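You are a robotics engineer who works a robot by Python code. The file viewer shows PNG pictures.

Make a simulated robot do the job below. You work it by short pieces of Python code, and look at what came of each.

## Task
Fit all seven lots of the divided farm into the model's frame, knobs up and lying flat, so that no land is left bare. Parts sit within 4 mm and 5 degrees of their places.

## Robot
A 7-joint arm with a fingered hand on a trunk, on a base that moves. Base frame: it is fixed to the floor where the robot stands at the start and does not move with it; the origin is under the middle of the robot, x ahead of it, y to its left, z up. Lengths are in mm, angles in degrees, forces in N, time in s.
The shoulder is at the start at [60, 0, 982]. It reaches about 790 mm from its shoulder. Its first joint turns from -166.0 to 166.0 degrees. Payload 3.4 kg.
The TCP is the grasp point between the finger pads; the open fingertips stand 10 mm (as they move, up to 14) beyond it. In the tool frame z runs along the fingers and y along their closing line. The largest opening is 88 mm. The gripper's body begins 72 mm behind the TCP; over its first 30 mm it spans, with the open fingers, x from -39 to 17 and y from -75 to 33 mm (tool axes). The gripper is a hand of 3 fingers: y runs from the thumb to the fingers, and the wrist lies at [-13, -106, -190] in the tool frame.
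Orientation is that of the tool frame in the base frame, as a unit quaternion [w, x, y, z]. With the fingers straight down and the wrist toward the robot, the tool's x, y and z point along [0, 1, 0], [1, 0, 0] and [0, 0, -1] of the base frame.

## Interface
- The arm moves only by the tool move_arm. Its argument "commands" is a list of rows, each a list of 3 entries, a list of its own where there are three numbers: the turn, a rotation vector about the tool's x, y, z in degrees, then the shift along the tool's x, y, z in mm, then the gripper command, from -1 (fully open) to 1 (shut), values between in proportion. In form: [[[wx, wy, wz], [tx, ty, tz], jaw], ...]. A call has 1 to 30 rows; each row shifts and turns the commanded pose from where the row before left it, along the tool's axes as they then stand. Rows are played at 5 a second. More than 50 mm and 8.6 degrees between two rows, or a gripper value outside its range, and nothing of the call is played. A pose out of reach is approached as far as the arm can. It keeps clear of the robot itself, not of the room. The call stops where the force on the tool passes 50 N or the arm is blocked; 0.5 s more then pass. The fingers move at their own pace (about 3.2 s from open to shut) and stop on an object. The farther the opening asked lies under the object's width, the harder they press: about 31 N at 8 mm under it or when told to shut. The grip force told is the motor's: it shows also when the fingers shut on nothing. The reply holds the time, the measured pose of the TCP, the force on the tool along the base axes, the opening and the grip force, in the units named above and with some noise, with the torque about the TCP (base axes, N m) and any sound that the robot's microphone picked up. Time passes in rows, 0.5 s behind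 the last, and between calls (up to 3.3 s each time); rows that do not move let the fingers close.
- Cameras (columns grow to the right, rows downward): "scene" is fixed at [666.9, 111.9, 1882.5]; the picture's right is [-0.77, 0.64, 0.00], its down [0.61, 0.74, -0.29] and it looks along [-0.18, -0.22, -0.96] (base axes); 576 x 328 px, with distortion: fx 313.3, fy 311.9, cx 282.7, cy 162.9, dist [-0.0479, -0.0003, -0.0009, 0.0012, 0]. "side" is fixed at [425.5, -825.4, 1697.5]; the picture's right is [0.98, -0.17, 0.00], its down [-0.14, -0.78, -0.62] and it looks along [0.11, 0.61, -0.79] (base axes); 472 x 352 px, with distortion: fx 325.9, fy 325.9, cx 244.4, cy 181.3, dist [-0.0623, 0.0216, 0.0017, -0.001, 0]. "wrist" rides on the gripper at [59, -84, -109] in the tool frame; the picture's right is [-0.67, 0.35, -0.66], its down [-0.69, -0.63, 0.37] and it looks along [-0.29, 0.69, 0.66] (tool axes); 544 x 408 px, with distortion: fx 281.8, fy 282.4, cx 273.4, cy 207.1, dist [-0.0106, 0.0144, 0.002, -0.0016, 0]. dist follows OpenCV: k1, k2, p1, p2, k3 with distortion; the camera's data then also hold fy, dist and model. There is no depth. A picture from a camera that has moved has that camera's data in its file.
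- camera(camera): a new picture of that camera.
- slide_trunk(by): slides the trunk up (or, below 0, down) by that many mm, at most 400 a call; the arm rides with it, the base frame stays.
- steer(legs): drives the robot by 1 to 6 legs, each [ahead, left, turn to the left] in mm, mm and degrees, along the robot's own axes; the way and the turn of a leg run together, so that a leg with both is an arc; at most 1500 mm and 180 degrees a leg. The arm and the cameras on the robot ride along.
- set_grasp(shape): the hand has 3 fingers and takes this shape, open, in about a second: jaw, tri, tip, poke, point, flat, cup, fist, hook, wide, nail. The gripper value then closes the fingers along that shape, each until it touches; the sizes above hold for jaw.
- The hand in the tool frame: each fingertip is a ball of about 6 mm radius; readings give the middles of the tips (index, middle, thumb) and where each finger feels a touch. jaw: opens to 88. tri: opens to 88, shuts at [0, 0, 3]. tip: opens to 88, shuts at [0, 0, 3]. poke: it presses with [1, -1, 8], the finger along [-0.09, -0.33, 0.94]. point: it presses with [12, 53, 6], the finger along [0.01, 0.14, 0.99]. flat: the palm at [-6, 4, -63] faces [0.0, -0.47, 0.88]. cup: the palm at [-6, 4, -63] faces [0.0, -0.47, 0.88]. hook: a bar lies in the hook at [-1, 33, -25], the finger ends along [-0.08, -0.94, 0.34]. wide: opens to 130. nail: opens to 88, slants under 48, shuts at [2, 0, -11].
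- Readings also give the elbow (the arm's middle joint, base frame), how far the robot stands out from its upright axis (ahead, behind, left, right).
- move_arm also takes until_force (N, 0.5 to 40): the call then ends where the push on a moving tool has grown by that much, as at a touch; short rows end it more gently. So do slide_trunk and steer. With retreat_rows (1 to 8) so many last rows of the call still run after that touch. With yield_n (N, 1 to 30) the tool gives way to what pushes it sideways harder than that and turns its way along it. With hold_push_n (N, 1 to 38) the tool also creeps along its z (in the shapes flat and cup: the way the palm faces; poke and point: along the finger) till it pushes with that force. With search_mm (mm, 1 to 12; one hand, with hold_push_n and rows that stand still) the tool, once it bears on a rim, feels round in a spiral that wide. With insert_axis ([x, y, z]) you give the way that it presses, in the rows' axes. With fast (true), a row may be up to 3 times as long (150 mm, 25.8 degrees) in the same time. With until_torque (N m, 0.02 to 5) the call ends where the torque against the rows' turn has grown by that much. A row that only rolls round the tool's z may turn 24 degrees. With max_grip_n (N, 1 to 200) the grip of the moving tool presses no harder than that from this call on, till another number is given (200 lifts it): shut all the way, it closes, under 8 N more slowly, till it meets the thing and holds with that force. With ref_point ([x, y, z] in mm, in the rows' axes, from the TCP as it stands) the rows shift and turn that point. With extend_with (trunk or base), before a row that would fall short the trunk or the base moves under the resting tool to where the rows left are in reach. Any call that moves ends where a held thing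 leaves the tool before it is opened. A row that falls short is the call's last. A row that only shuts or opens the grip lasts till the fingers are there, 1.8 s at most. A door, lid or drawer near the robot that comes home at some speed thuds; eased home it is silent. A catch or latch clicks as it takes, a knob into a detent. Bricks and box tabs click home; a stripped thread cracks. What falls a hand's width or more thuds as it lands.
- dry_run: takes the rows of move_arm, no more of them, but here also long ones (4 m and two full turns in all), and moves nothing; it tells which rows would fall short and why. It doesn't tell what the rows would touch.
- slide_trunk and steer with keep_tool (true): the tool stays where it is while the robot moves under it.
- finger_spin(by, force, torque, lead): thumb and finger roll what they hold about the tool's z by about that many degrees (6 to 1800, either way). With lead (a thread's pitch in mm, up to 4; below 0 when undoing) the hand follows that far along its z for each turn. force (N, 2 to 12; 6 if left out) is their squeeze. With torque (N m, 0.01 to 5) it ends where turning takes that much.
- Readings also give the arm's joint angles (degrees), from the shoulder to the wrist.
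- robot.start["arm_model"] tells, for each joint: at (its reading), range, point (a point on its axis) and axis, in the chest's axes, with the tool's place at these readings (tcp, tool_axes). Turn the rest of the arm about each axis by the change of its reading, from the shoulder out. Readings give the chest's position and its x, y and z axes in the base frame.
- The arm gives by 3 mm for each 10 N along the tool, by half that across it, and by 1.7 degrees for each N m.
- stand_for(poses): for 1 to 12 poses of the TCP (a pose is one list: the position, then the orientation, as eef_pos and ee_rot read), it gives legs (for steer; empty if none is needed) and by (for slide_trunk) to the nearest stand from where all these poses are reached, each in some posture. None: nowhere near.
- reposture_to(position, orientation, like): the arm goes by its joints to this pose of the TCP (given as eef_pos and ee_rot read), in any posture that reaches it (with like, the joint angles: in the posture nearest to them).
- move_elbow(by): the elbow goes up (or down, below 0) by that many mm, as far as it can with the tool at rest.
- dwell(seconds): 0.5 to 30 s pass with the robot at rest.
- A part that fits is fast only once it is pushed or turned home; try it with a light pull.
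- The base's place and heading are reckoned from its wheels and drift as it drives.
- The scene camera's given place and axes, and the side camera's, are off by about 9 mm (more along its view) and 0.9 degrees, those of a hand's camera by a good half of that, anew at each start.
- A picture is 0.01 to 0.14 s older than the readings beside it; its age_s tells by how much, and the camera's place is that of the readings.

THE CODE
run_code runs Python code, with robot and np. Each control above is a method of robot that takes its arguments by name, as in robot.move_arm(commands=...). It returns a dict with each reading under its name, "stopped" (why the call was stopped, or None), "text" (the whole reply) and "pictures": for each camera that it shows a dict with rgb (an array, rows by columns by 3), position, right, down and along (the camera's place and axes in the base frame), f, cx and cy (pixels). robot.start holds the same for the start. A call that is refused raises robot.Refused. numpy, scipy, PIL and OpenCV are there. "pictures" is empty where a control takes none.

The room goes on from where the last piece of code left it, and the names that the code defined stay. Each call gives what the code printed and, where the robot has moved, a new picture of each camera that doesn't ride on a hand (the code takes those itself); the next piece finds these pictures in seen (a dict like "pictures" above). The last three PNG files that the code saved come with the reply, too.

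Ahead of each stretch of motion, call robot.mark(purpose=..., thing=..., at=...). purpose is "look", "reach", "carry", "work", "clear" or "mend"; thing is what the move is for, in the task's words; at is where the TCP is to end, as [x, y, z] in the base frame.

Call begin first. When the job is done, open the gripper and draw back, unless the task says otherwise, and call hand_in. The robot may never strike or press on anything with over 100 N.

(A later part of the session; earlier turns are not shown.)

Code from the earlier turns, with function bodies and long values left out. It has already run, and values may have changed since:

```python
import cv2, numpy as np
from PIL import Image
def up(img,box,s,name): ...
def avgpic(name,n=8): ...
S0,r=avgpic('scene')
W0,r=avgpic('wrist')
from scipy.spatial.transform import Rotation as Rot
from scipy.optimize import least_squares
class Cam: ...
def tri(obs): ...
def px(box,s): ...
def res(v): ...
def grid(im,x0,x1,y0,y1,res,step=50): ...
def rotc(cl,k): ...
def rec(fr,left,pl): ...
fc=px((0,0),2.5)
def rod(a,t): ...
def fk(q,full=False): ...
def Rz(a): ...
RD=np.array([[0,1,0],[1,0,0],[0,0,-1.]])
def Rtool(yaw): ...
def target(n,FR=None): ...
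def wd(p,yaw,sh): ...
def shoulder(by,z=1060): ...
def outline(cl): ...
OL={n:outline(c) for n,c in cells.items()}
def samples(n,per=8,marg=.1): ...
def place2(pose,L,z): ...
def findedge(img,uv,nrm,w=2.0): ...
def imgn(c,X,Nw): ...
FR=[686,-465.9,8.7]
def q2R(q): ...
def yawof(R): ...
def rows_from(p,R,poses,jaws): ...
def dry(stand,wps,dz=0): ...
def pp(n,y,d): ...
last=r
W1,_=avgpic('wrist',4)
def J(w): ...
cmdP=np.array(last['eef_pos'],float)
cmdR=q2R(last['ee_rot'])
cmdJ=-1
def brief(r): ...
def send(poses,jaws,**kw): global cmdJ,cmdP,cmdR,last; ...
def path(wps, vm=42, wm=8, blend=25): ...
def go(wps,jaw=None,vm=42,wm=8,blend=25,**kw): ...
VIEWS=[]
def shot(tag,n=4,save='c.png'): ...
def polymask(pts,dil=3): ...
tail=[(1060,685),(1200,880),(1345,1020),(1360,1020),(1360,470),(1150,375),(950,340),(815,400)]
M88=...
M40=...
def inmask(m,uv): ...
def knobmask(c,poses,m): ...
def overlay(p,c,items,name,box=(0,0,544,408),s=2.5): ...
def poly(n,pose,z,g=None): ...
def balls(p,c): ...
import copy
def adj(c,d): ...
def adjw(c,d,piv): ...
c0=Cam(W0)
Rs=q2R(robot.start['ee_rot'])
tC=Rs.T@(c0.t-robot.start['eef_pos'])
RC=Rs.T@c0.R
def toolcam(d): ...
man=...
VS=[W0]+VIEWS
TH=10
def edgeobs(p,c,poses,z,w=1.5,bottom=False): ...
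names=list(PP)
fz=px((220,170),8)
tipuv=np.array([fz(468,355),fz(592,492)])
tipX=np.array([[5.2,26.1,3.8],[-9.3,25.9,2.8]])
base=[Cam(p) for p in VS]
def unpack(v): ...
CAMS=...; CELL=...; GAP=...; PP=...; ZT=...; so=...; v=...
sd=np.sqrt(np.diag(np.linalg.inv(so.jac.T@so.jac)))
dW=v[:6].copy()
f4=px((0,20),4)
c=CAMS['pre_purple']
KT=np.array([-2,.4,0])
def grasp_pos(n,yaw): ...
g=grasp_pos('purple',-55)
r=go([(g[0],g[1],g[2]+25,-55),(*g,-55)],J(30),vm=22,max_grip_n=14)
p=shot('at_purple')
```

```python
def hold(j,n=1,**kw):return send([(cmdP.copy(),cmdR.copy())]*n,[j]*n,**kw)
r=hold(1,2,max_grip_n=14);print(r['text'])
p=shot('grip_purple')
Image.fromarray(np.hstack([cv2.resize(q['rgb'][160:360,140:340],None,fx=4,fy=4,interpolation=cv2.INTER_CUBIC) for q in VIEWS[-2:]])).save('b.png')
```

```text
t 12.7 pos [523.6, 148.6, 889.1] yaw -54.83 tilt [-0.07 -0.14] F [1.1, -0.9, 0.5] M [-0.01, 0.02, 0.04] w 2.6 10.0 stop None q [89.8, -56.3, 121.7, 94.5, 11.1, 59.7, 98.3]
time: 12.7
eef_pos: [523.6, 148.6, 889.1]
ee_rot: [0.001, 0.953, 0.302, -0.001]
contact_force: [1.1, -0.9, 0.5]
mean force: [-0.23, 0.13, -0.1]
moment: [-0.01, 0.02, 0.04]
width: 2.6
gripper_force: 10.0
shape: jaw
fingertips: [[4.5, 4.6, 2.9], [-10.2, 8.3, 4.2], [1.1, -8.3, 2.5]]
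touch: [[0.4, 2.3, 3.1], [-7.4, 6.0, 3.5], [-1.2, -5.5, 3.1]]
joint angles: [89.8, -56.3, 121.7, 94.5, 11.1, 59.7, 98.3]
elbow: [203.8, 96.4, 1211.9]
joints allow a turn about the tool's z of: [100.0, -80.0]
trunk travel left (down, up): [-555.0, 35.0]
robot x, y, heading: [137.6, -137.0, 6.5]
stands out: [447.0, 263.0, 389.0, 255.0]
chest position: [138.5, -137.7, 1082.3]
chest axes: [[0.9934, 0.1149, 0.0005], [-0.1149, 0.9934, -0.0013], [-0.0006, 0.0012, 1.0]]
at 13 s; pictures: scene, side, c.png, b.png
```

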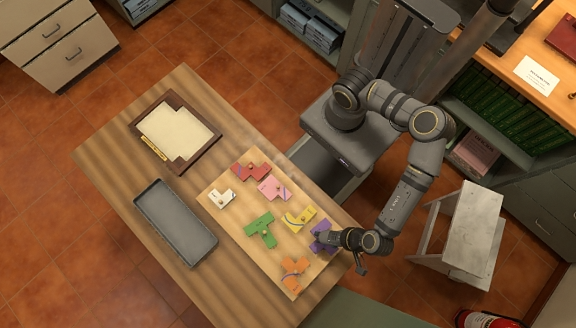

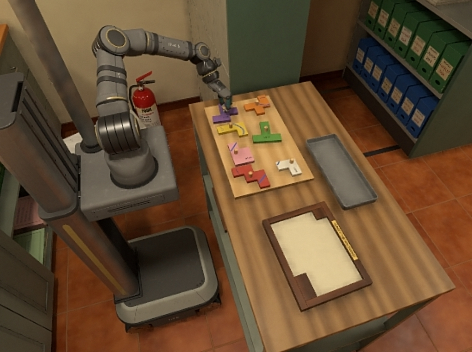

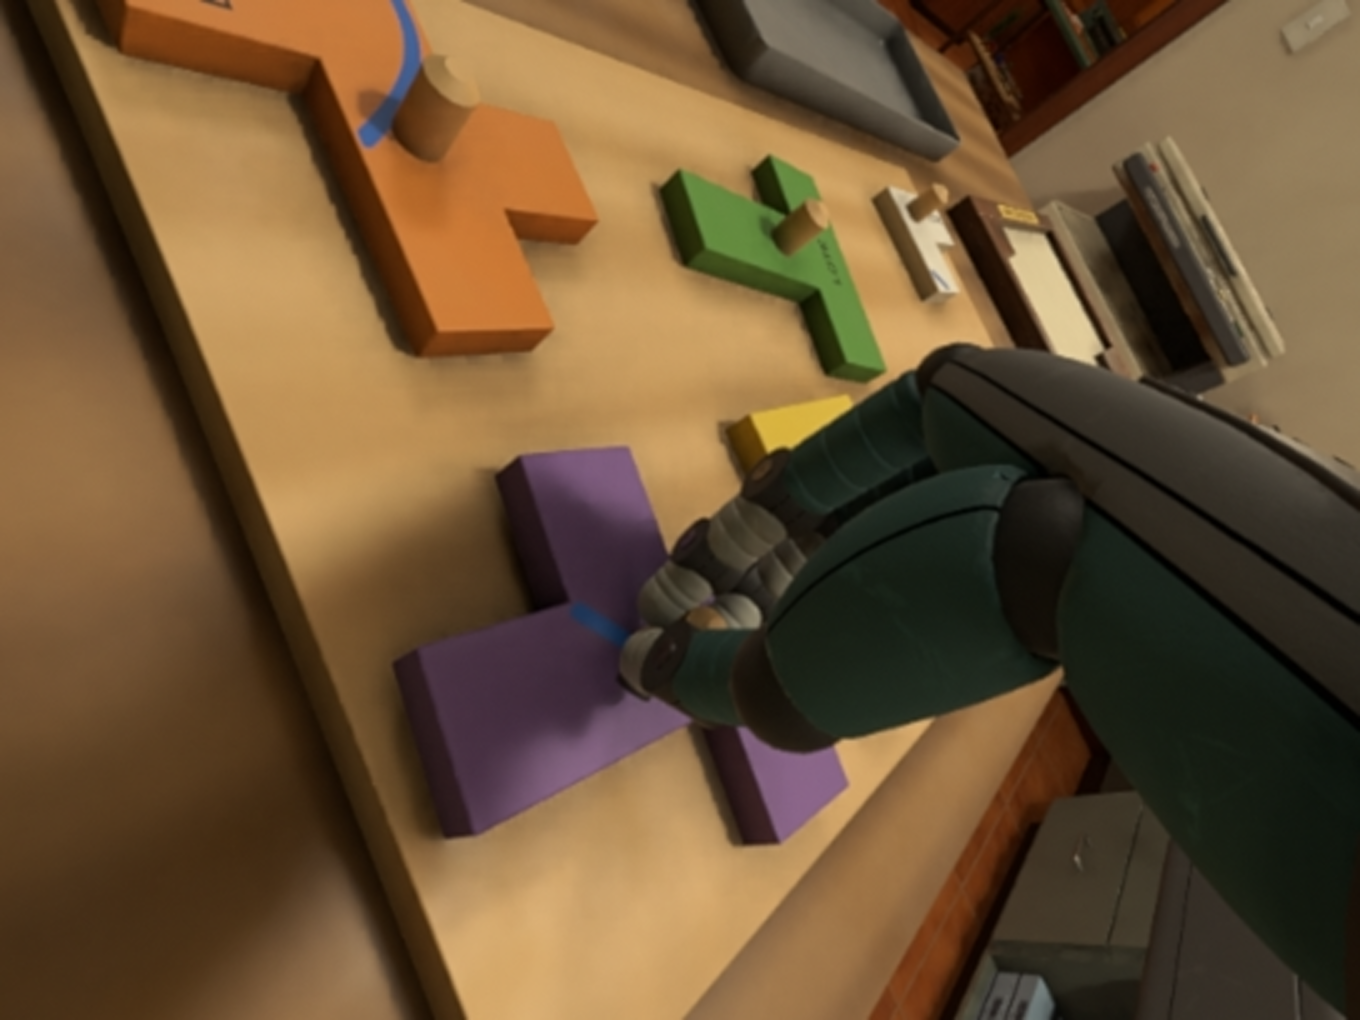

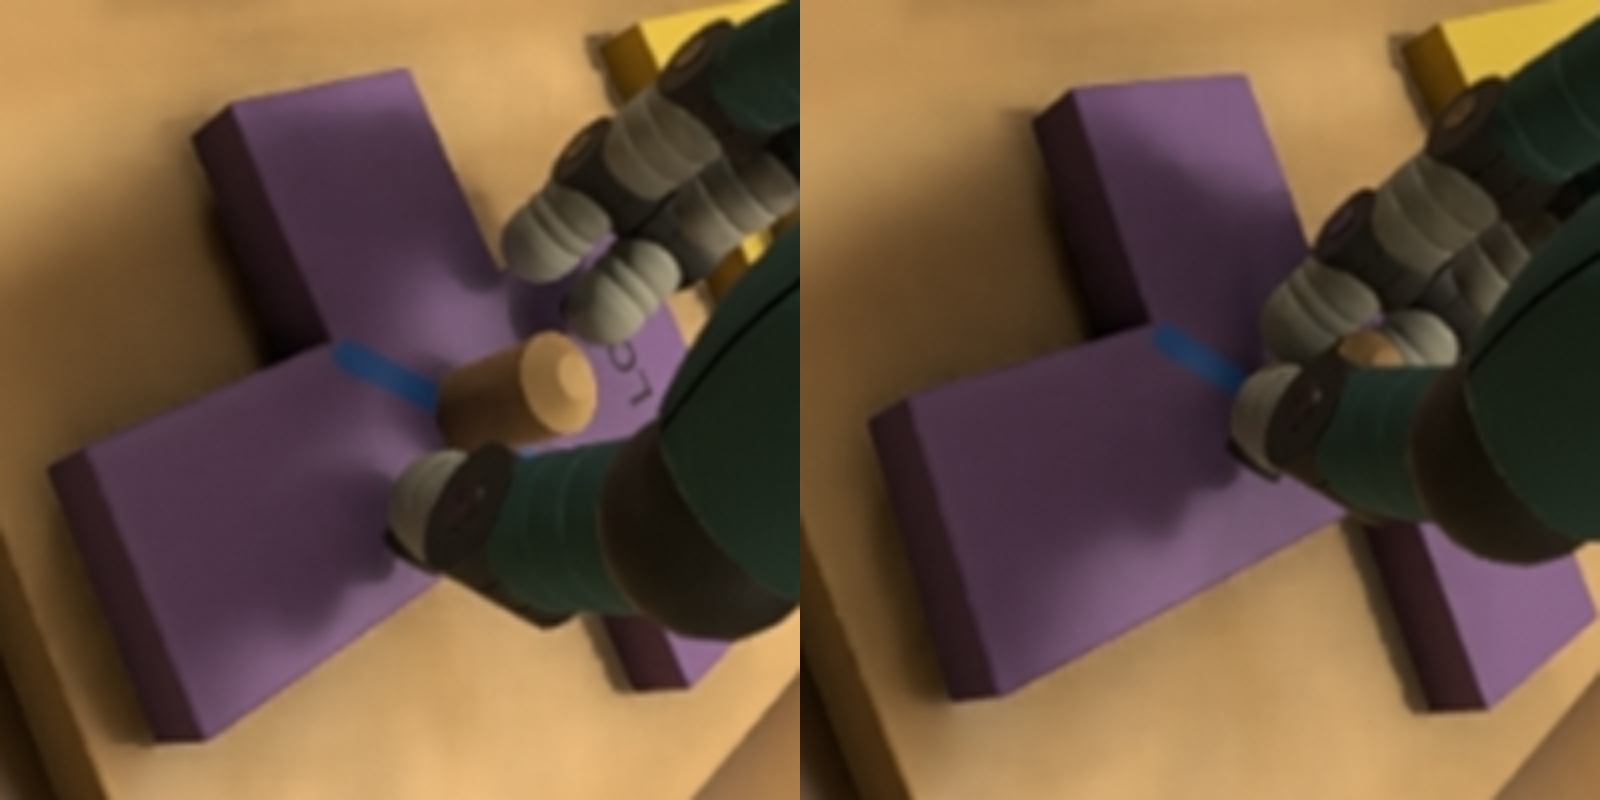

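```python
tail2=[(1058,662),(1200,880),(1345,1020),(1360,1020),(1360,470),(1150,375),(950,340),(915,372),(790,448)]
MC=polymask([(760,455),(738,495),(710,517),(685,528),(668,560),(638,595),(638,628),(620,650),(618,682),(640,700),(660,700),(700,726),(740,728),(770,748),(815,753),(840,738),(930,716)]+tail2,2)
M30=polymask([(790,415),(760,450),(725,475),(700,492),(665,540),(668,572),(700,580),(700,605),(730,618),(790,580),(800,590),(765,650),(750,675),(680,683),(620,680),(595,705),(592,742),(690,792),(740,785),(810,798),(860,772),(1000,700)]+tail,3)
VIEWS[3]['mask']=M30;VIEWS[4]['mask']=MC
def pose6(v):  # x,y,z,yaw,tiltx,tilty
    return Rot.from_rotvec(np.radians([v[4],v[5],0])).as_matrix()@Rz(v[3]),np.array(v[:3],float)
FG=1.0;FD=8.0
def gapof(n):return -FG if n=='frame' else GAP
_ras={}
def inside(n,xy):
    key=(n,round(CELL,1),round(gapof(n),1))
    if key not in _ras:
        P,N=OL[n];Q=P*CELL-N*(gapof(n)+(-.25 if n=='frame' else .25));m=np.zeros((1600,1600),np.uint8)
        cv2.fillPoly(m,[np.round(Q*5+800).astype(np.int32)],1)
        _ras[key]=1-m if n=='frame' else m
    u=np.clip(np.round(xy*5+800).astype(int),0,1599);return _ras[key][u[...,1],u[...,0]]>0
def occl(X,C,objs):
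    o=np.zeros(len(X),bool)
    for n,v in objs.items():
        R,t=pose6(v);x=(X-t)@R;d=(C-t)@R-x
        for z in np.linspace(-(FD if n=='frame' else TH)+.1,-.1,11):
            s=(z-x[:,2])/d[:,2];o|=(s>1e-3)&inside(n,(x+s[:,None]*d)[:,:2])
    return o
def local(n,U,Nn,B,ce=None,g=None,th=None):
    ce=CELL if ce is None else ce;g=gapof(n) if g is None else g;th=(FD if n=='frame' else TH) if th is None else th
    return np.c_[U*ce-Nn*g,-th*B]
def vis_edges(p,c,n,objs,per=10,bottom=True):
    U,Nn,I=samples(n,per,.08);R,t=pose6(objs[n]);B=np.r_[np.zeros(len(U)),np.ones(len(U))];U=np.r_[U,U];Nn=np.r_[Nn,Nn];I=np.r_[I,I]
    X=local(n,U,Nn,B)@R.T+t;Nw=np.c_[Nn,0*B]@R.T
    near=((c.t-X)*Nw).sum(1)*(-1 if n=='frame' else 1)>0
    uv,nr=imgn(c,X,Nw);h=len(U)//2;sw=np.abs(((uv[:h]-uv[h:])*nr[:h]).sum(1));sw=np.r_[sw,sw]
    m=knobmask(c,[v[:3] for k,v in objs.items() if k!='frame'],p['mask'])
    ok=((B==0)|(near&bottom))&~(near&(sw<2.5)&(sw>.4))&~inmask(m,uv)&(((X-c.t)@c.R)[:,2]>30)&~occl(X,c.t,objs)
    return dict(n=n,U=U[ok],N=Nn[ok],B=B[ok],I=I[ok],uv=uv[ok],nr=nr[ok],near=near[ok])
def measure(p,E,w,thr=3):
    if len(E['U'])==0:E['e']=E['uv'];E['s']=np.zeros(0);E['g']=np.zeros(0);return E
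    s,g=findedge(p['rgbf'],E['uv'],E['nr'],w);E['e']=E['uv']+s[:,None]*E['nr'];E['s']=s;E['g']=g;k=g>thr
    return {a:(b[k] if a!='n' else b) for a,b in E.items()}
def eres(c,E,v,**kw):
    R,t=pose6(v);return ((c.proj(local(E['n'],E['U'],E['N'],E['B'],**kw)@R.T+t)-E['e'])*E['nr']).sum(1)
def rob(x,s=.3):x=x/s;return np.sign(x)*np.sqrt(np.log1p(x*x))
def gradimg(p):
    if 'gx' not in p:
        im=cv2.GaussianBlur(p['rgbf'],(0,0),.8);p['gx']=cv2.Sobel(im,cv2.CV_32F,1,0)/8;p['gy']=cv2.Sobel(im,cv2.CV_32F,0,1)/8
    return p['gx'],p['gy']
def escore(p,uv,nr):
    gx,gy=gradimg(p);u=np.clip(np.round(uv).astype(int),0,[543,407])
    g=np.linalg.norm(gx[u[...,1],u[...,0]]*nr[:,0,None]+gy[u[...,1],u[...,0]]*nr[:,1,None],axis=-1)
    return (np.sqrt(np.minimum(g,25))*(p['mask'][u[...,1],u[...,0]]==0)).sum(-1)
def coarse(p,c,n,objs,rx=5,ry=10,rz=0):
    E=vis_edges(p,c,n,objs);Lc=local(n,E['U'],E['N'],E['B']);best=(-1,)
    D=np.array([(a,b,z) for a in np.arange(-rx,rx+.1,.7) for b in np.arange(-rx,rx+.1,.7) for z in np.arange(-rz,rz+.1,1.5)])
    for dy in np.arange(-ry,ry+.1,1):
        v=np.array(objs[n],float);v[3]+=dy;R,t=pose6(v);s=escore(p,c.proj((Lc@R.T+t)[None]+D[:,None]),E['nr']);i=s.argmax()
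        if s[i]>best[0]:v[:3]+=D[i];best=(s[i],v)
    return best[1]
def fitobj(p,c,n,objs,sig=(5,5,3,10,3,3),ws=(3,2,1.2,1.2)):
    objs=dict(objs);v0=np.array(objs[n],float);v=v0.copy()
    for w in ws:
        objs[n]=v;E=measure(p,vis_edges(p,c,n,objs),w)
        so=least_squares(lambda v:np.r_[rob(eres(c,E,v),.25*w),(v-v0)/sig],v);v=so.x
    e=eres(c,E,v);return v,len(e),np.median(np.abs(e)).round(2),np.sqrt(np.diag(np.linalg.inv(so.jac.T@so.jac))).round(2)
def wire(n,v,col=(0,255,255),bot=True):
    P,N=OL[n];R,t=pose6(v);o=[(local(n,P,N,np.zeros(len(P)))@R.T+t,col)]
    if bot:o.append((local(n,P,N,np.ones(len(P)))@R.T+t,(255,255,0)))
    return o
# hand frame H: tool frame turned so that z is up (x=tool y, y=tool x)
def handcam():
    c=toolcam(dW);c.t=RD@c.t;c.R=RD@c.R;return c
hc=handcam()
for p in VIEWS[3:5]:
    v=coarse(p,hc,'purple',{'purple':[0,-3,-13.5,61,0,0]});o=fitobj(p,hc,'purple',{'purple':v});print(o[0].round(2),o[1:])
IH=o[0]
overlay(p,hc,wire('purple',IH),'a.png',(140,160,360,360),5);
```

```text
[ -1.6   -2.49 -14.07  60.53   0.79   0.63] (84, np.float64(0.2), array([0.08, 0.07, 0.12, 0.07, 0.1 , 0.15]))
[ -0.02  -3.97 -13.81  55.23   1.14   0.65] (103, np.float64(0.14), array([0.07, 0.07, 0.12, 0.05, 0.08, 0.16]))
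at 13 s; pictures: a.png
```

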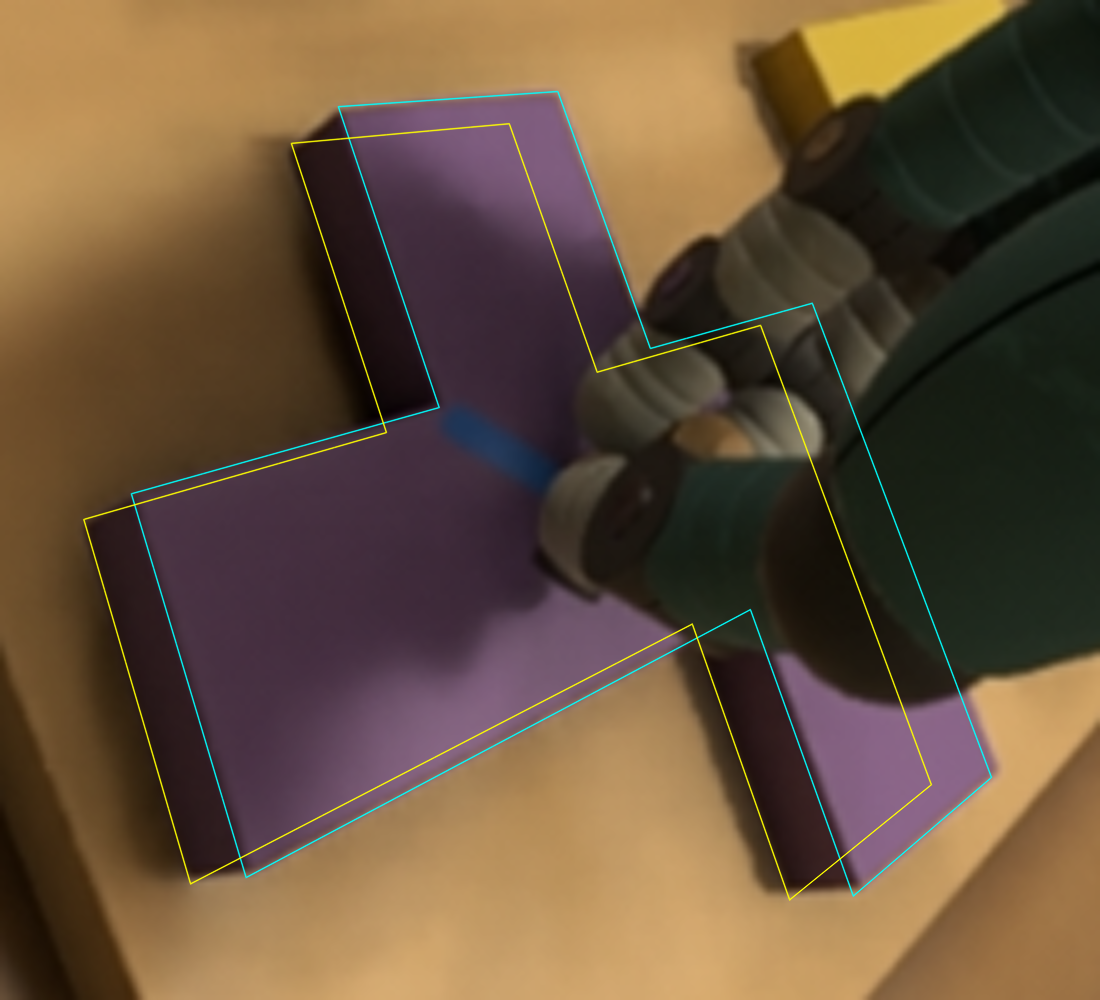

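```python
def fitobj(p,c,n,objs,sig=(5,5,3,10,3,3),ws=(4,3,2,1.2,1.2),bottom=False,verbose=False):
    objs=dict(objs);v0=np.array(objs[n],float);v=v0.copy()
    for w in ws:
        objs[n]=v;E=measure(p,vis_edges(p,c,n,objs,bottom=bottom),w)
        so=least_squares(lambda v:np.r_[rob(eres(c,E,v),.35*w),(v-v0)/sig],v);v=so.x
    e=eres(c,E,v)
    if verbose:print([(int(i),int(b),int(((E['I']==i)&(E['B']==b)).sum()),round(float(np.median(e[(E['I']==i)&(E['B']==b)])),2)) for i,b in sorted(set(zip(E['I'],E['B'])))])
    return v,len(e),float(np.median(np.abs(e)).round(2)),np.sqrt(np.diag(np.linalg.inv(so.jac.T@so.jac))).round(2)
ims=[]
for p,v in zip(VIEWS[3:5],([-1.6,-2.5,-14,60.5,0,0],[0,-4,-14,55.2,0,0])):
    o=fitobj(p,hc,'purple',{'purple':v},verbose=True);print(o[0].round(2),o[1:])
    ims.append(overlay(p,hc,wire('purple',o[0]),None,(140,160,360,360),4))
IH=o[0];Image.fromarray(np.hstack(ims)).save('a.png')
```

```text
[(0, 0, 1, -0.01), (2, 0, 10, 0.1), (3, 0, 10, 0.05), (4, 0, 10, 0.15), (5, 0, 10, -0.14), (6, 0, 10, -0.0), (7, 0, 10, -0.02), (8, 0, 2, 0.07), (9, 0, 3, -0.02)]
[ -1.15  -2.66 -14.22  60.8    0.17   0.22] (66, 0.1, array([0.11, 0.08, 0.15, 0.1 , 0.15, 0.18]))
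[(0, 0, 3, 0.07), (2, 0, 9, 0.0), (3, 0, 10, 0.01), (4, 0, 10, -0.01), (5, 0, 10, -0.1), (6, 0, 10, -0.01), (7, 0, 16, -0.1), (8, 0, 8, 0.07), (9, 0, 10, 0.04)]
[  0.52  -4.18 -13.87  55.54   0.34   0.44] (86, 0.1, array([0.1 , 0.09, 0.15, 0.07, 0.1 , 0.17]))
at 13 s; pictures: a.png
```

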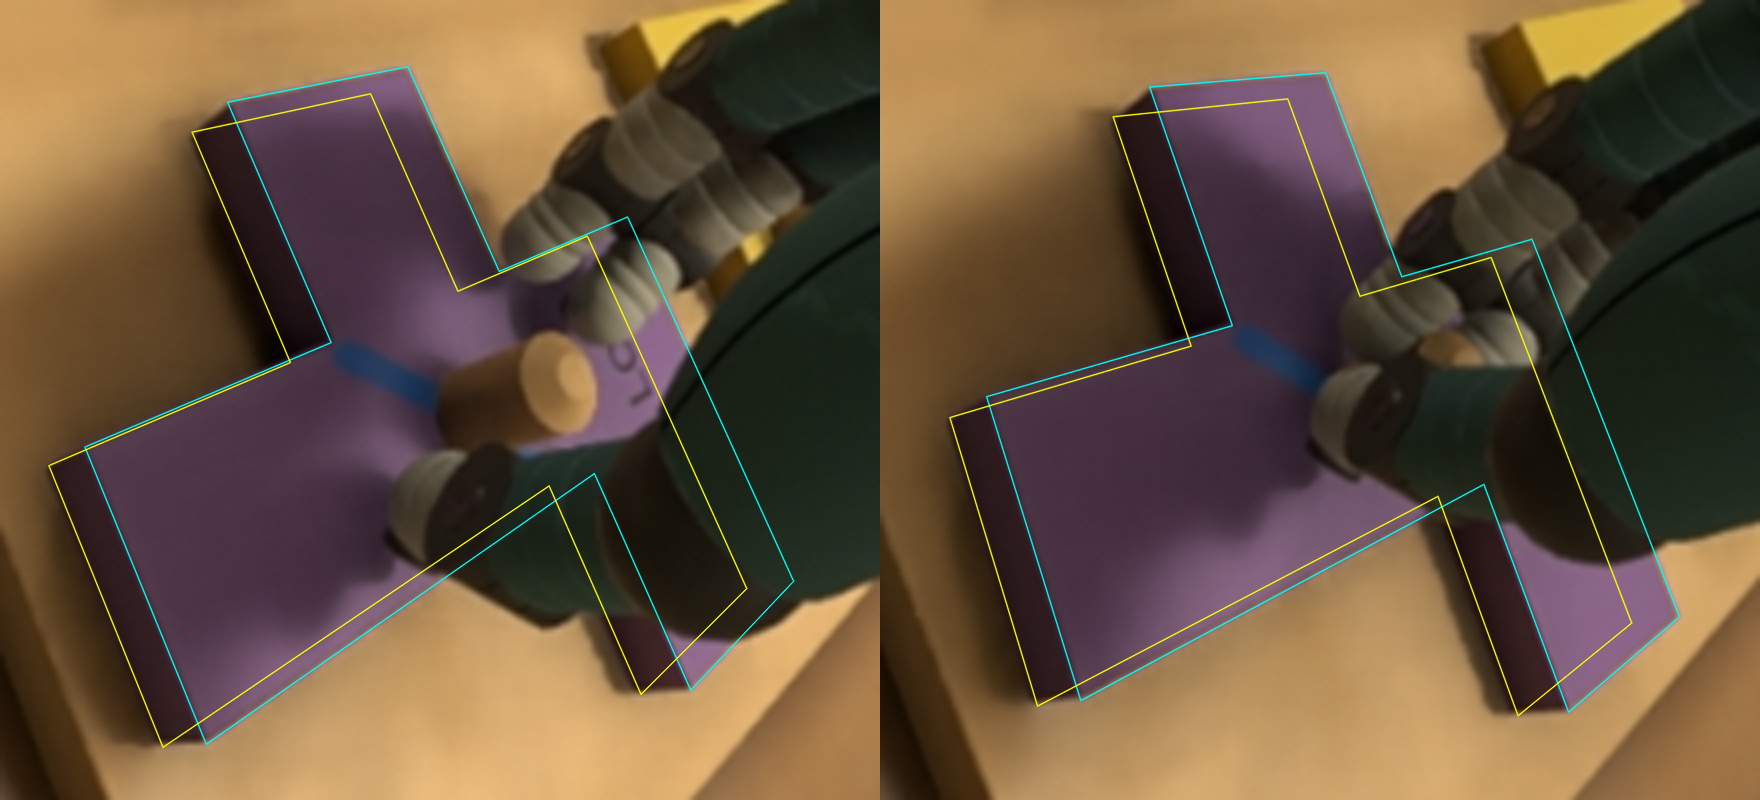

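```python
FR=[682,-469.5,8.5];t=target('purple')
robot.mark(purpose='carry',thing='purple lot',at=[t[0],t[1],886])
r=go([(cmdP[0],cmdP[1],cmdP[2]+35,-55)],1,vm=15);print(r['fingertips'],r.get('touch'))
p=shot('lift_purple');p['mask']=MC
v=coarse(p,hc,'purple',{'purple':IH},3,6,3);o=fitobj(p,hc,'purple',{'purple':v},verbose=True);print(o[0].round(2),o[1:]);IH=o[0]
overlay(p,hc,wire('purple',IH),'a.png',(140,160,360,360),4);
```

```text
t 14.2 pos [523.5, 148.6, 924.6] yaw -54.83 tilt [-0.11 -0.03] F [0.4, 0.4, -1.6] M [-0.02, -0.03, 0.0] w 2.5 9.9 stop None q [88.0, -52.9, 118.4, 94.1, 9.5, 63.4, 96.5]
[[4.5, 4.6, 2.9], [-8.9, 9.2, 4.9], [1.1, -8.3, 2.5]] [[0.5, 2.7, 2.9], [-7.9, 6.1, 3.9], [-0.9, -5.1, 3.0]]
[(0, 0, 3, -0.21), (2, 0, 9, 0.09), (3, 0, 10, 0.09), (4, 0, 10, 0.05), (5, 0, 10, -0.14), (6, 0, 10, -0.05), (7, 0, 16, -0.07), (8, 0, 8, 0.01), (9, 0, 10, 0.09)]
[  0.2   -3.35 -14.31  53.46   4.32   2.48] (86, 0.1, array([0.1 , 0.08, 0.14, 0.06, 0.09, 0.15]))
at 14 s; pictures: scene, side, c.png, a.png
```

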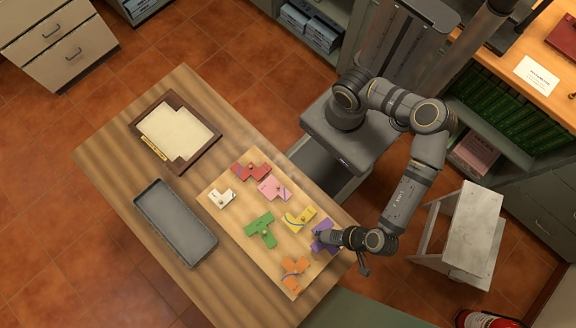

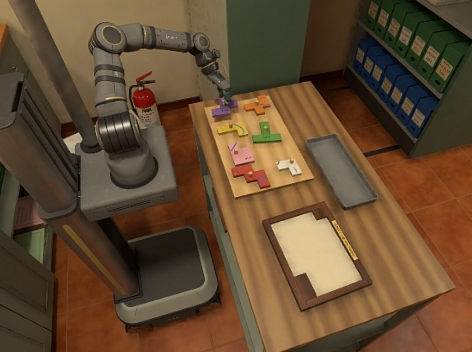

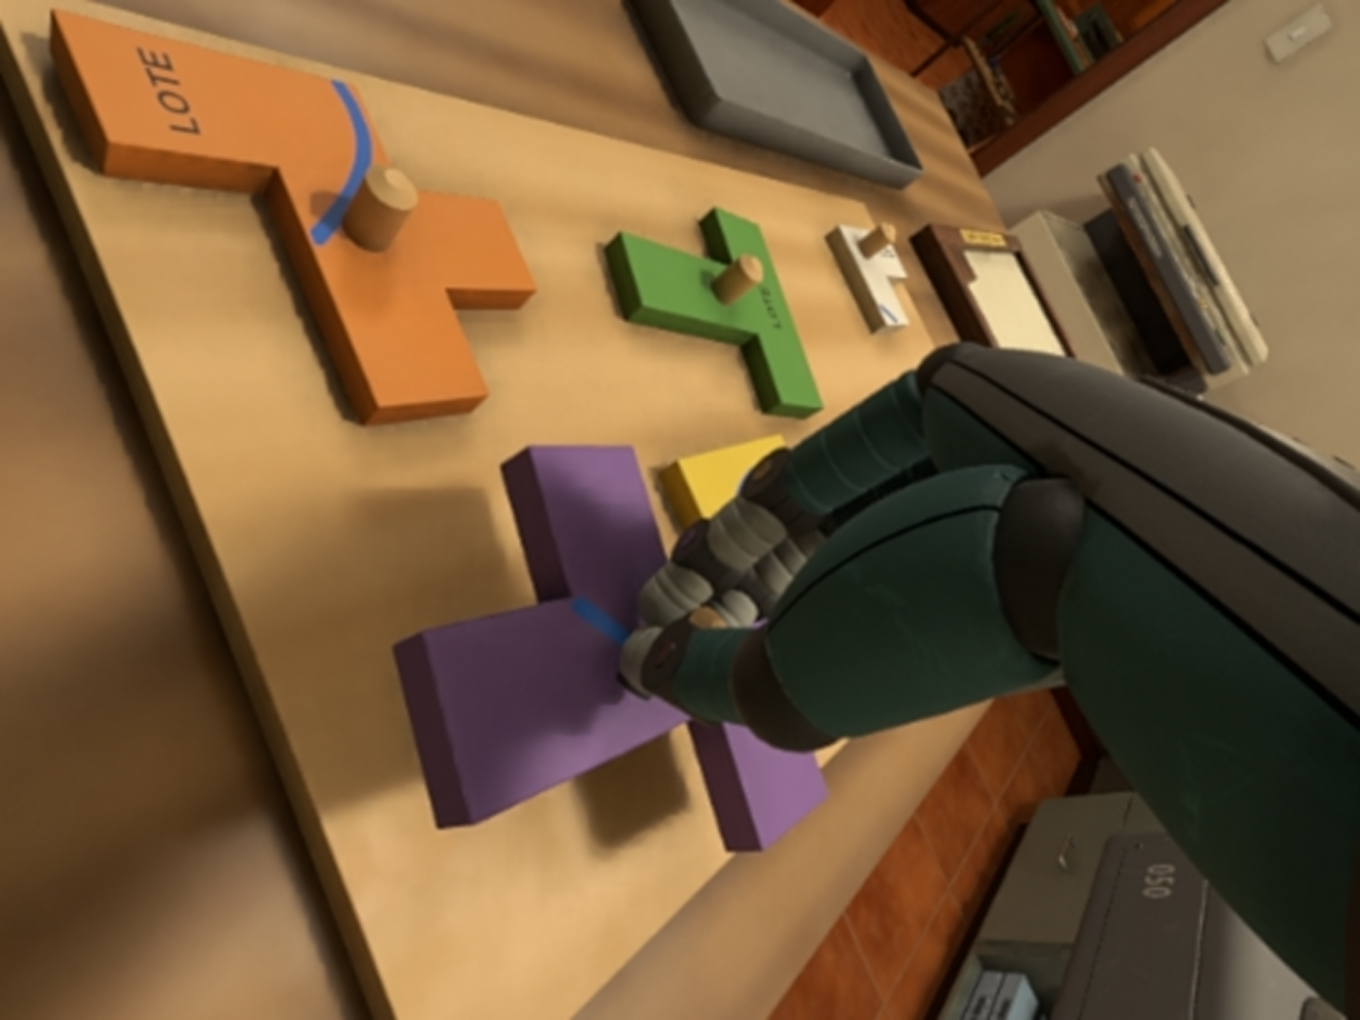

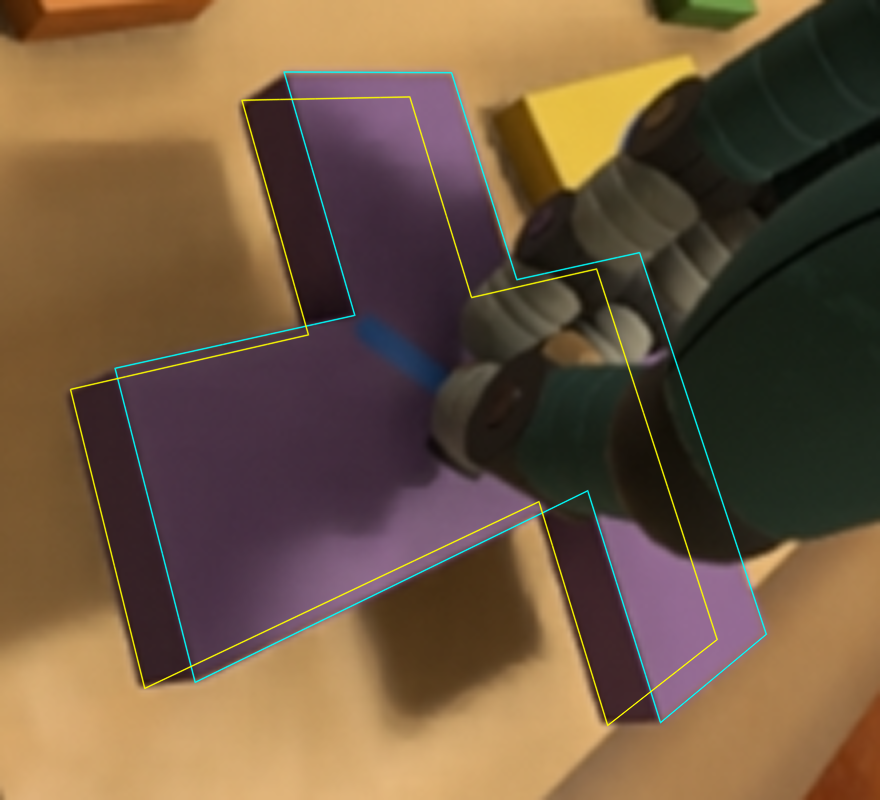

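```python
def to6(R,t):
    z=R[:,2];ax=np.cross([0,0,1],z);s=np.linalg.norm(ax);rv=ax/max(s,1e-12)*np.arcsin(s)
    Q=Rot.from_rotvec(rv).as_matrix().T@R
    return np.r_[t,np.degrees(np.arctan2(Q[1,0],Q[0,0])),np.degrees(rv[:2])]
def mul(a,b):
    Ra,ta=pose6(a);Rb,tb=pose6(b);return to6(Ra@Rb,Ra@tb+ta)
def inv(a):
    R,t=pose6(a);return to6(R.T,-R.T@t)
def cmd6():return to6(cmdR@RD,cmdP)
def path(wps,vm=42,wm=8,blend=25):
    A=np.array([cmd6()]+[list(w)+[0]*(6-len(w)) for w in wps],float);D=[A[0]]
    for i in range(1,len(A)-1):
        la=np.linalg.norm((A[i]-A[i-1])[:3])+1e-6;lb=np.linalg.norm((A[i+1]-A[i])[:3])+1e-6
        a=A[i]+(A[i-1]-A[i])*min(.5,blend/la);b=A[i]+(A[i+1]-A[i])*min(.5,blend/lb)
        for t in np.linspace(0,1,20):D.append((1-t)**2*a+2*t*(1-t)*A[i]+t*t*b)
    D.append(A[-1]);D=np.array(D);d=np.diff(D,axis=0)
    s=np.r_[0,np.cumsum(np.maximum(np.linalg.norm(d[:,:3],axis=1)/vm,np.linalg.norm(d[:,3:],axis=1)/wm)+1e-9)]
    n=1
    while True:
        w=np.minimum(1,np.minimum(np.arange(1,n+1),np.arange(n,0,-1))/3)
        if w.sum()>=s[-1]:break
        n+=1
    u=np.cumsum(w)/w.sum()*s[-1]
    Q=np.stack([np.interp(u,s,D[:,k]) for k in range(6)],1)
    return [(q[:3],pose6(q)[0]@RD) for q in Q]
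def dryp(wps,**kw):
    ps=path(wps,**kw);ps=ps[::-1][::1+len(ps)//30][::-1]
    t=robot.dry_run(commands=rows_from(cmdP,cmdR,ps,[cmdJ]*len(ps)))['text'].split('\n')[0];print(len(ps),t);return t.startswith('every')
t=target('purple');H=mul([t[0]-2,t[1]-2,900,t[2],0,0],inv(IH));print(H.round(1))
wps=[(530,140,950,-53),(610,-140,955,-5),np.r_[H[:2],945,H[3:]],H]
if dryp(wps,vm=38,blend=60):
    r=go(wps,1,vm=38,blend=60);print(r['fingertips'],r.get('touch'))
    p=shot('over_purple');p['mask']=MC
    v=coarse(p,hc,'purple',{'purple':IH},3,6,3);o=fitobj(p,hc,'purple',{'purple':v},verbose=True);print(o[0].round(2),o[1:]);IH=o[0]
    overlay(p,hc,wire('purple',IH),'a.png',(140,160,360,360),4)
    overlay(p,Cam(p,dW),wire('frame',[FR[0],FR[1],869.5,FR[2],0,0]),'b.png');
```

```text
[ 699.8 -396.9  914.    45.    -1.3   -4.8]
18 would fall short: row 14, 15, 16, 17 (row 14: joint 1 at its end (1 is at the shoulder); short by 11.0 mm and 2.0 degrees; another posture of the arm reaches the last pose; with extend_with the robot looks for a place from which the rows are in reach)
at 14 s; pictures: scene, side
```

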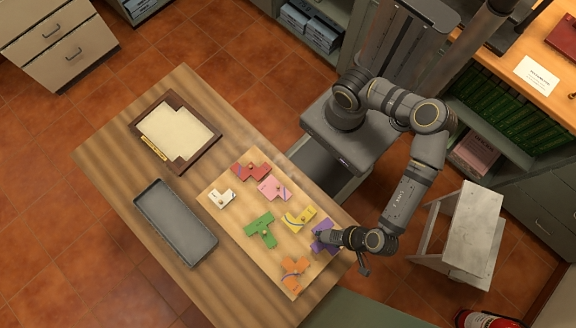

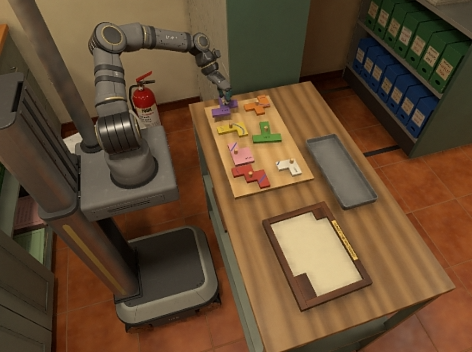

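```python
for via in [(560,-140,955,-5),(530,-140,955,-5),(500,-140,955,-5),(560,-140,1000,-5),(530,-140,1000,-5),(530,-100,970,10),(530,-180,970,-20),(480,-140,970,-5)]:
    wps=[(526,140,950,-53),via,np.r_[H[:2],945,H[3:]],H];print(via,end=' ');dryp(wps,vm=38,blend=60)
```

```text
(560, -140, 955, -5) 19 every row is in reach
(530, -140, 955, -5) 19 every row is in reach
(500, -140, 955, -5) 19 would fall short: row 8, 9, 10 (row 8: joint 4 at its end (1 is at the shoulder); short by 39.0 mm and 7.0 degrees; another posture of the arm reaches the last pose; with extend_with the robot looks for a place from which the rows are in reach)
(560, -140, 1000, -5) 19 every row is in reach
(530, -140, 1000, -5) 19 every row is in reach
(530, -100, 970, 10) 20 every row is in reach
(530, -180, 970, -20) 20 every row is in reach
(480, -140, 970, -5) 20 would fall short: row 7, 8, 9, 10, 11, 12, 13, 14, 15 (row 7: joint 4 at its end (1 is at the shoulder); short by 6.0 mm and 1.0 degrees; another posture of the arm reaches the last pose; with extend_with the robot looks for a place from which the rows are in reach)
at 14 s; pictures: scene, side
```

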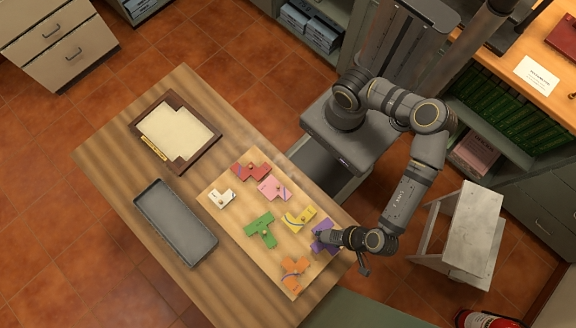

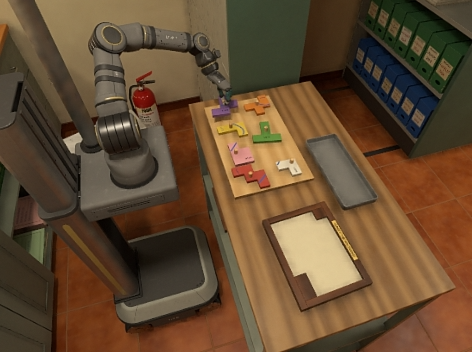

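```python
wps=[(526,140,950,-53),(540,-140,965,-5),np.r_[H[:2],945,H[3:]],H]
if dryp(wps,vm=38,blend=60):
    r=go(wps,1,vm=38,blend=60);print(r['fingertips'],r.get('touch'))
    p=shot('over_purple',save=None);p['mask']=MC
    v=coarse(p,hc,'purple',{'purple':IH},3,6,3);o=fitobj(p,hc,'purple',{'purple':v},verbose=True);print(o[0].round(2),o[1:]);IH=o[0]
    overlay(p,hc,wire('purple',IH),'a.png',(140,160,360,360),4)
    overlay(p,Cam(p,dW),wire('frame',[FR[0],FR[1],869.5,FR[2],0,0]),'b.png');
```

```text
19 every row is in reach
t 18.2 pos [683.6, -369.7, 947.4] yaw 39.75 tilt [ 3.87 -1.18] F [-0.2, -0.2, -0.2] M [0.01, 0.02, -0.02] w 0.0 2.6 stop stopped in row 17: the held thing left the tool; the commanded pose is now the measured one q [28.8, 48.8, -26.2, 70.1, 64.3, 68.2, -107.4]
[[3.7, 0.9, 1.8], [-10.0, 1.7, 3.0], [-2.7, -4.2, 1.3]] None
[(0, 0, 3, -0.09), (2, 0, 6, 0.28), (3, 0, 4, 0.06), (4, 0, 7, 0.06), (5, 0, 5, 0.18), (6, 0, 2, -0.0), (7, 0, 4, 0.2), (8, 0, 5, -0.05), (9, 0, 1, -0.12)]
[  5.06  -6.74 -15.52  48.7    3.84  -0.17] (37, 0.39, array([0.25, 0.19, 0.35, 0.22, 0.23, 0.31]))
at 18 s; pictures: scene, side, a.png, b.png
```

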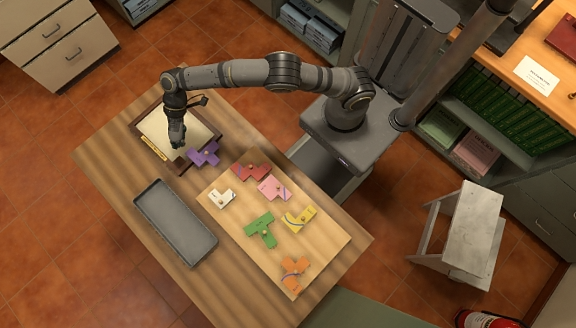

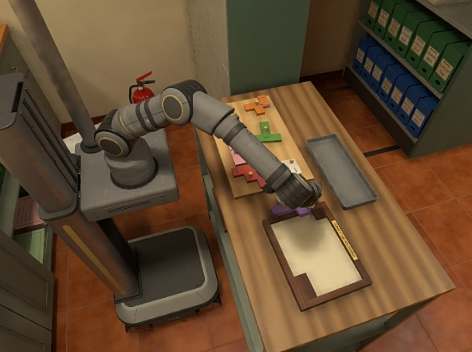

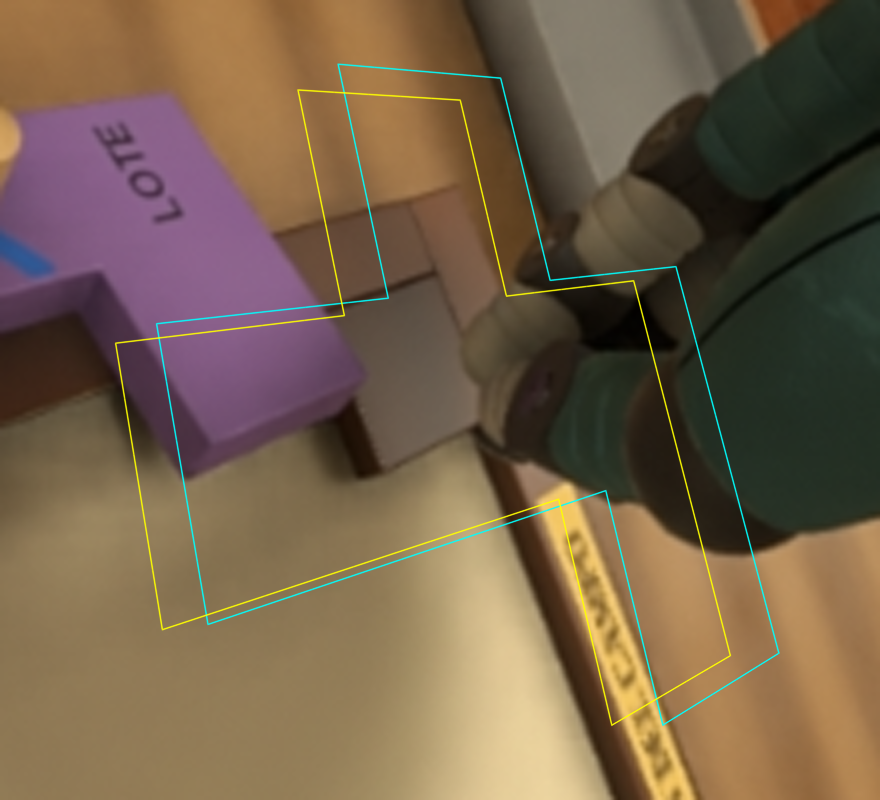

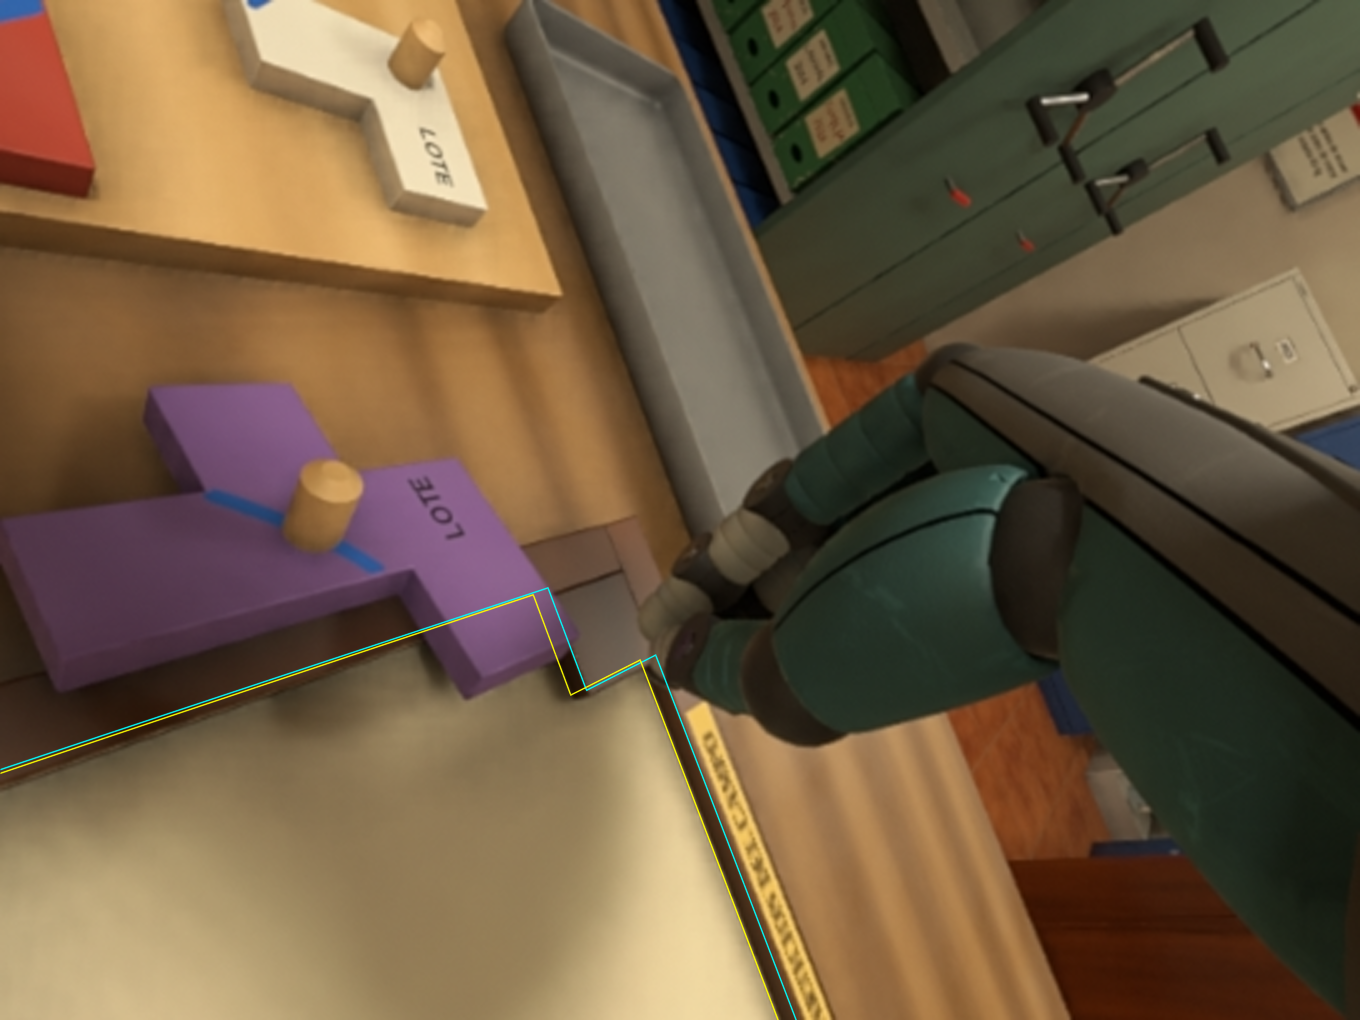

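```python
print(last['text'])
p=VIEWS[-1];c=Cam(p,dW)
M0=polymask([(770,462),(740,505),(700,535),(672,570),(640,610),(645,660),(700,708),(745,712),(770,738),(815,747),(845,735),(930,716)]+tail2,2);p['mask']=M0
P,N=OL['purple'];Lc=local('purple',P,N,np.zeros(len(P)));print(P)
man=dict()
for uv,l in [((150,386),(1.5,.5)),((291,383),(1.5,-.5)),((206,491),(.5,.5)),((461,459),(.5,-1.5)),((579,637),(-1.5,-1.5)),((483,677),(-1.5,-.5)),((414,569),(-.5,-.5)),((55,657),(-.5,1.5))]:
    man[int(np.argmin(np.linalg.norm(P-l,axis=1)))]=fc(*uv)
def f(v):
    R,t=pose6(v);return (c.proj(Lc[list(man)]@R.T+t)-np.array(list(man.values()))).ravel()
so=least_squares(f,[660,-310,875,95,0,0]);print(so.x.round(1),np.std(so.fun))
o=fitobj(p,c,'purple',{'purple':so.x},ws=(2,1.2,1.2),verbose=True);PUR=o[0];print(o[0].round(2),o[1:])
F6=np.array([FR[0],FR[1],869.5,FR[2],0,0]);objs={'purple':PUR,'frame':F6}
x=np.r_[F6,FG,FD]
for w in (4,3,2,1.5,1.5):
    objs['frame']=x[:6];FG,FD=x[6:];E=measure(p,vis_edges(p,c,'frame',objs),w)
    so=least_squares(lambda x:np.r_[rob(eres(c,E,x[:6],g=-x[6],th=x[7]),.3*w),x[4:6]/.15,(x[6]-1)/1],x);x=so.x
print(x.round(2),np.median(np.abs(eres(c,E,x[:6],g=-x[6],th=x[7]))),np.sqrt(np.diag(np.linalg.inv(so.jac.T@so.jac))).round(2))
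wv=np.r_[PP['white'][:2],ZT,PP['white'][2],0,0];o=fitobj(p,c,'white',{'white':wv},sig=(5,5,3,3,.15,.15));print(wv.round(2),o[0].round(2),o[1:])
overlay(p,c,wire('purple',PUR)+wire('frame',x[:6])+wire('white',o[0]),'a.png',(0,0,400,408),3.2)
S2,_=avgpic('scene',6);Image.fromarray(np.hstack([cv2.resize(q['rgb'][80:220,120:280],None,fx=5,fy=5,interpolation=cv2.INTER_CUBIC) for q in (S0,S2)])).save('b.png')
ims=[]
for q in (VIEWS[3],VIEWS[4],VIEWS[5]):
    tc=toolcam(dW);a=np.linspace(0,2*np.pi,20);it=[]
    for X in np.array(q['last']['fingertips']):
        d=(X-tc.t)/np.linalg.norm(X-tc.t);e1=np.cross(d,[0,0,1]);e1/=np.linalg.norm(e1);e2=np.cross(d,e1);it.append((X+5.5*np.outer(np.cos(a),e1)+5.5*np.outer(np.sin(a),e2),(255,0,0)))
    ims.append(overlay(q,tc,it,None,(230,200,315,310),7))
Image.fromarray(np.hstack(ims)).save('c.png')
```

```text
time: 18.2
eef_pos: [683.6, -369.7, 947.4]
ee_rot: [0.035, 0.425, 0.905, 0.005]
contact_force: [-0.2, -0.2, -0.2]
moment: [0.01, 0.02, -0.02]
width: 0.0
gripper_force: 2.6
shape: jaw
fingertips: [[3.7, 0.9, 1.8], [-10.0, 1.7, 3.0], [-2.7, -4.2, 1.3]]
joint angles: [28.8, 48.8, -26.2, 70.1, 64.3, 68.2, -107.4]
elbow: [393.5, -224.2, 1232.9]
joints allow a turn about the tool's z of: [180.0, -30.0]
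trunk travel left (down, up): [-555.0, 35.0]
robot x, y, heading: [137.6, -137.0, 6.5]
stands out: [553.0, 263.0, 260.0, 405.0]
chest position: [139.5, -138.6, 1081.8]
chest axes: [[0.9934, 0.1149, 0.0002], [-0.1149, 0.9934, 0.0001], [-0.0001, -0.0001, 1.0]]
stopped in row 17: the held thing left the tool; the commanded pose is now the measured one
[[-1.5 -1.5]
 [ 0.5 -1.5]
 [ 0.5 -0.5]
 [ 1.5 -0.5]
 [ 1.5  0.5]
 [ 0.5  0.5]
 [ 0.5  1.5]
 [-0.5  1.5]
 [-0.5 -0.5]
 [-1.5 -0.5]]
[ 645.4 -324.2  877.5   98.3  -20.7   -3.2] 0.5581705675980486
[(0, 0, 20, -0.01), (1, 0, 9, 0.1), (2, 0, 9, 0.0), (3, 0, 10, 0.01), (4, 0, 10, -0.0), (5, 0, 10, -0.09), (6, 0, 8, -0.0), (7, 0, 20, -0.05), (8, 0, 10, 0.0), (9, 0, 10, 0.05)]
[ 645.85 -324.04  876.62   99.21  -19.96   -3.09] (116, 0.1, array([0.06, 0.06, 0.16, 0.07, 0.11, 0.14]))
[ 671.2  -471.99  883.76    8.73   -0.     -0.      1.     10.54] 0.09286369404582825 [1.61 1.16 1.38 0.19 0.15 0.15 1.   0.14]
[ 703.2  -154.48  875.42    6.1     0.      0.  ] [ 705.2  -155.88  873.99    6.11   -0.04   -0.04] (58, 0.09, array([0.34, 0.53, 0.42, 0.24, 0.13, 0.13]))
at 18 s; pictures: a.png, b.png, c.png
```

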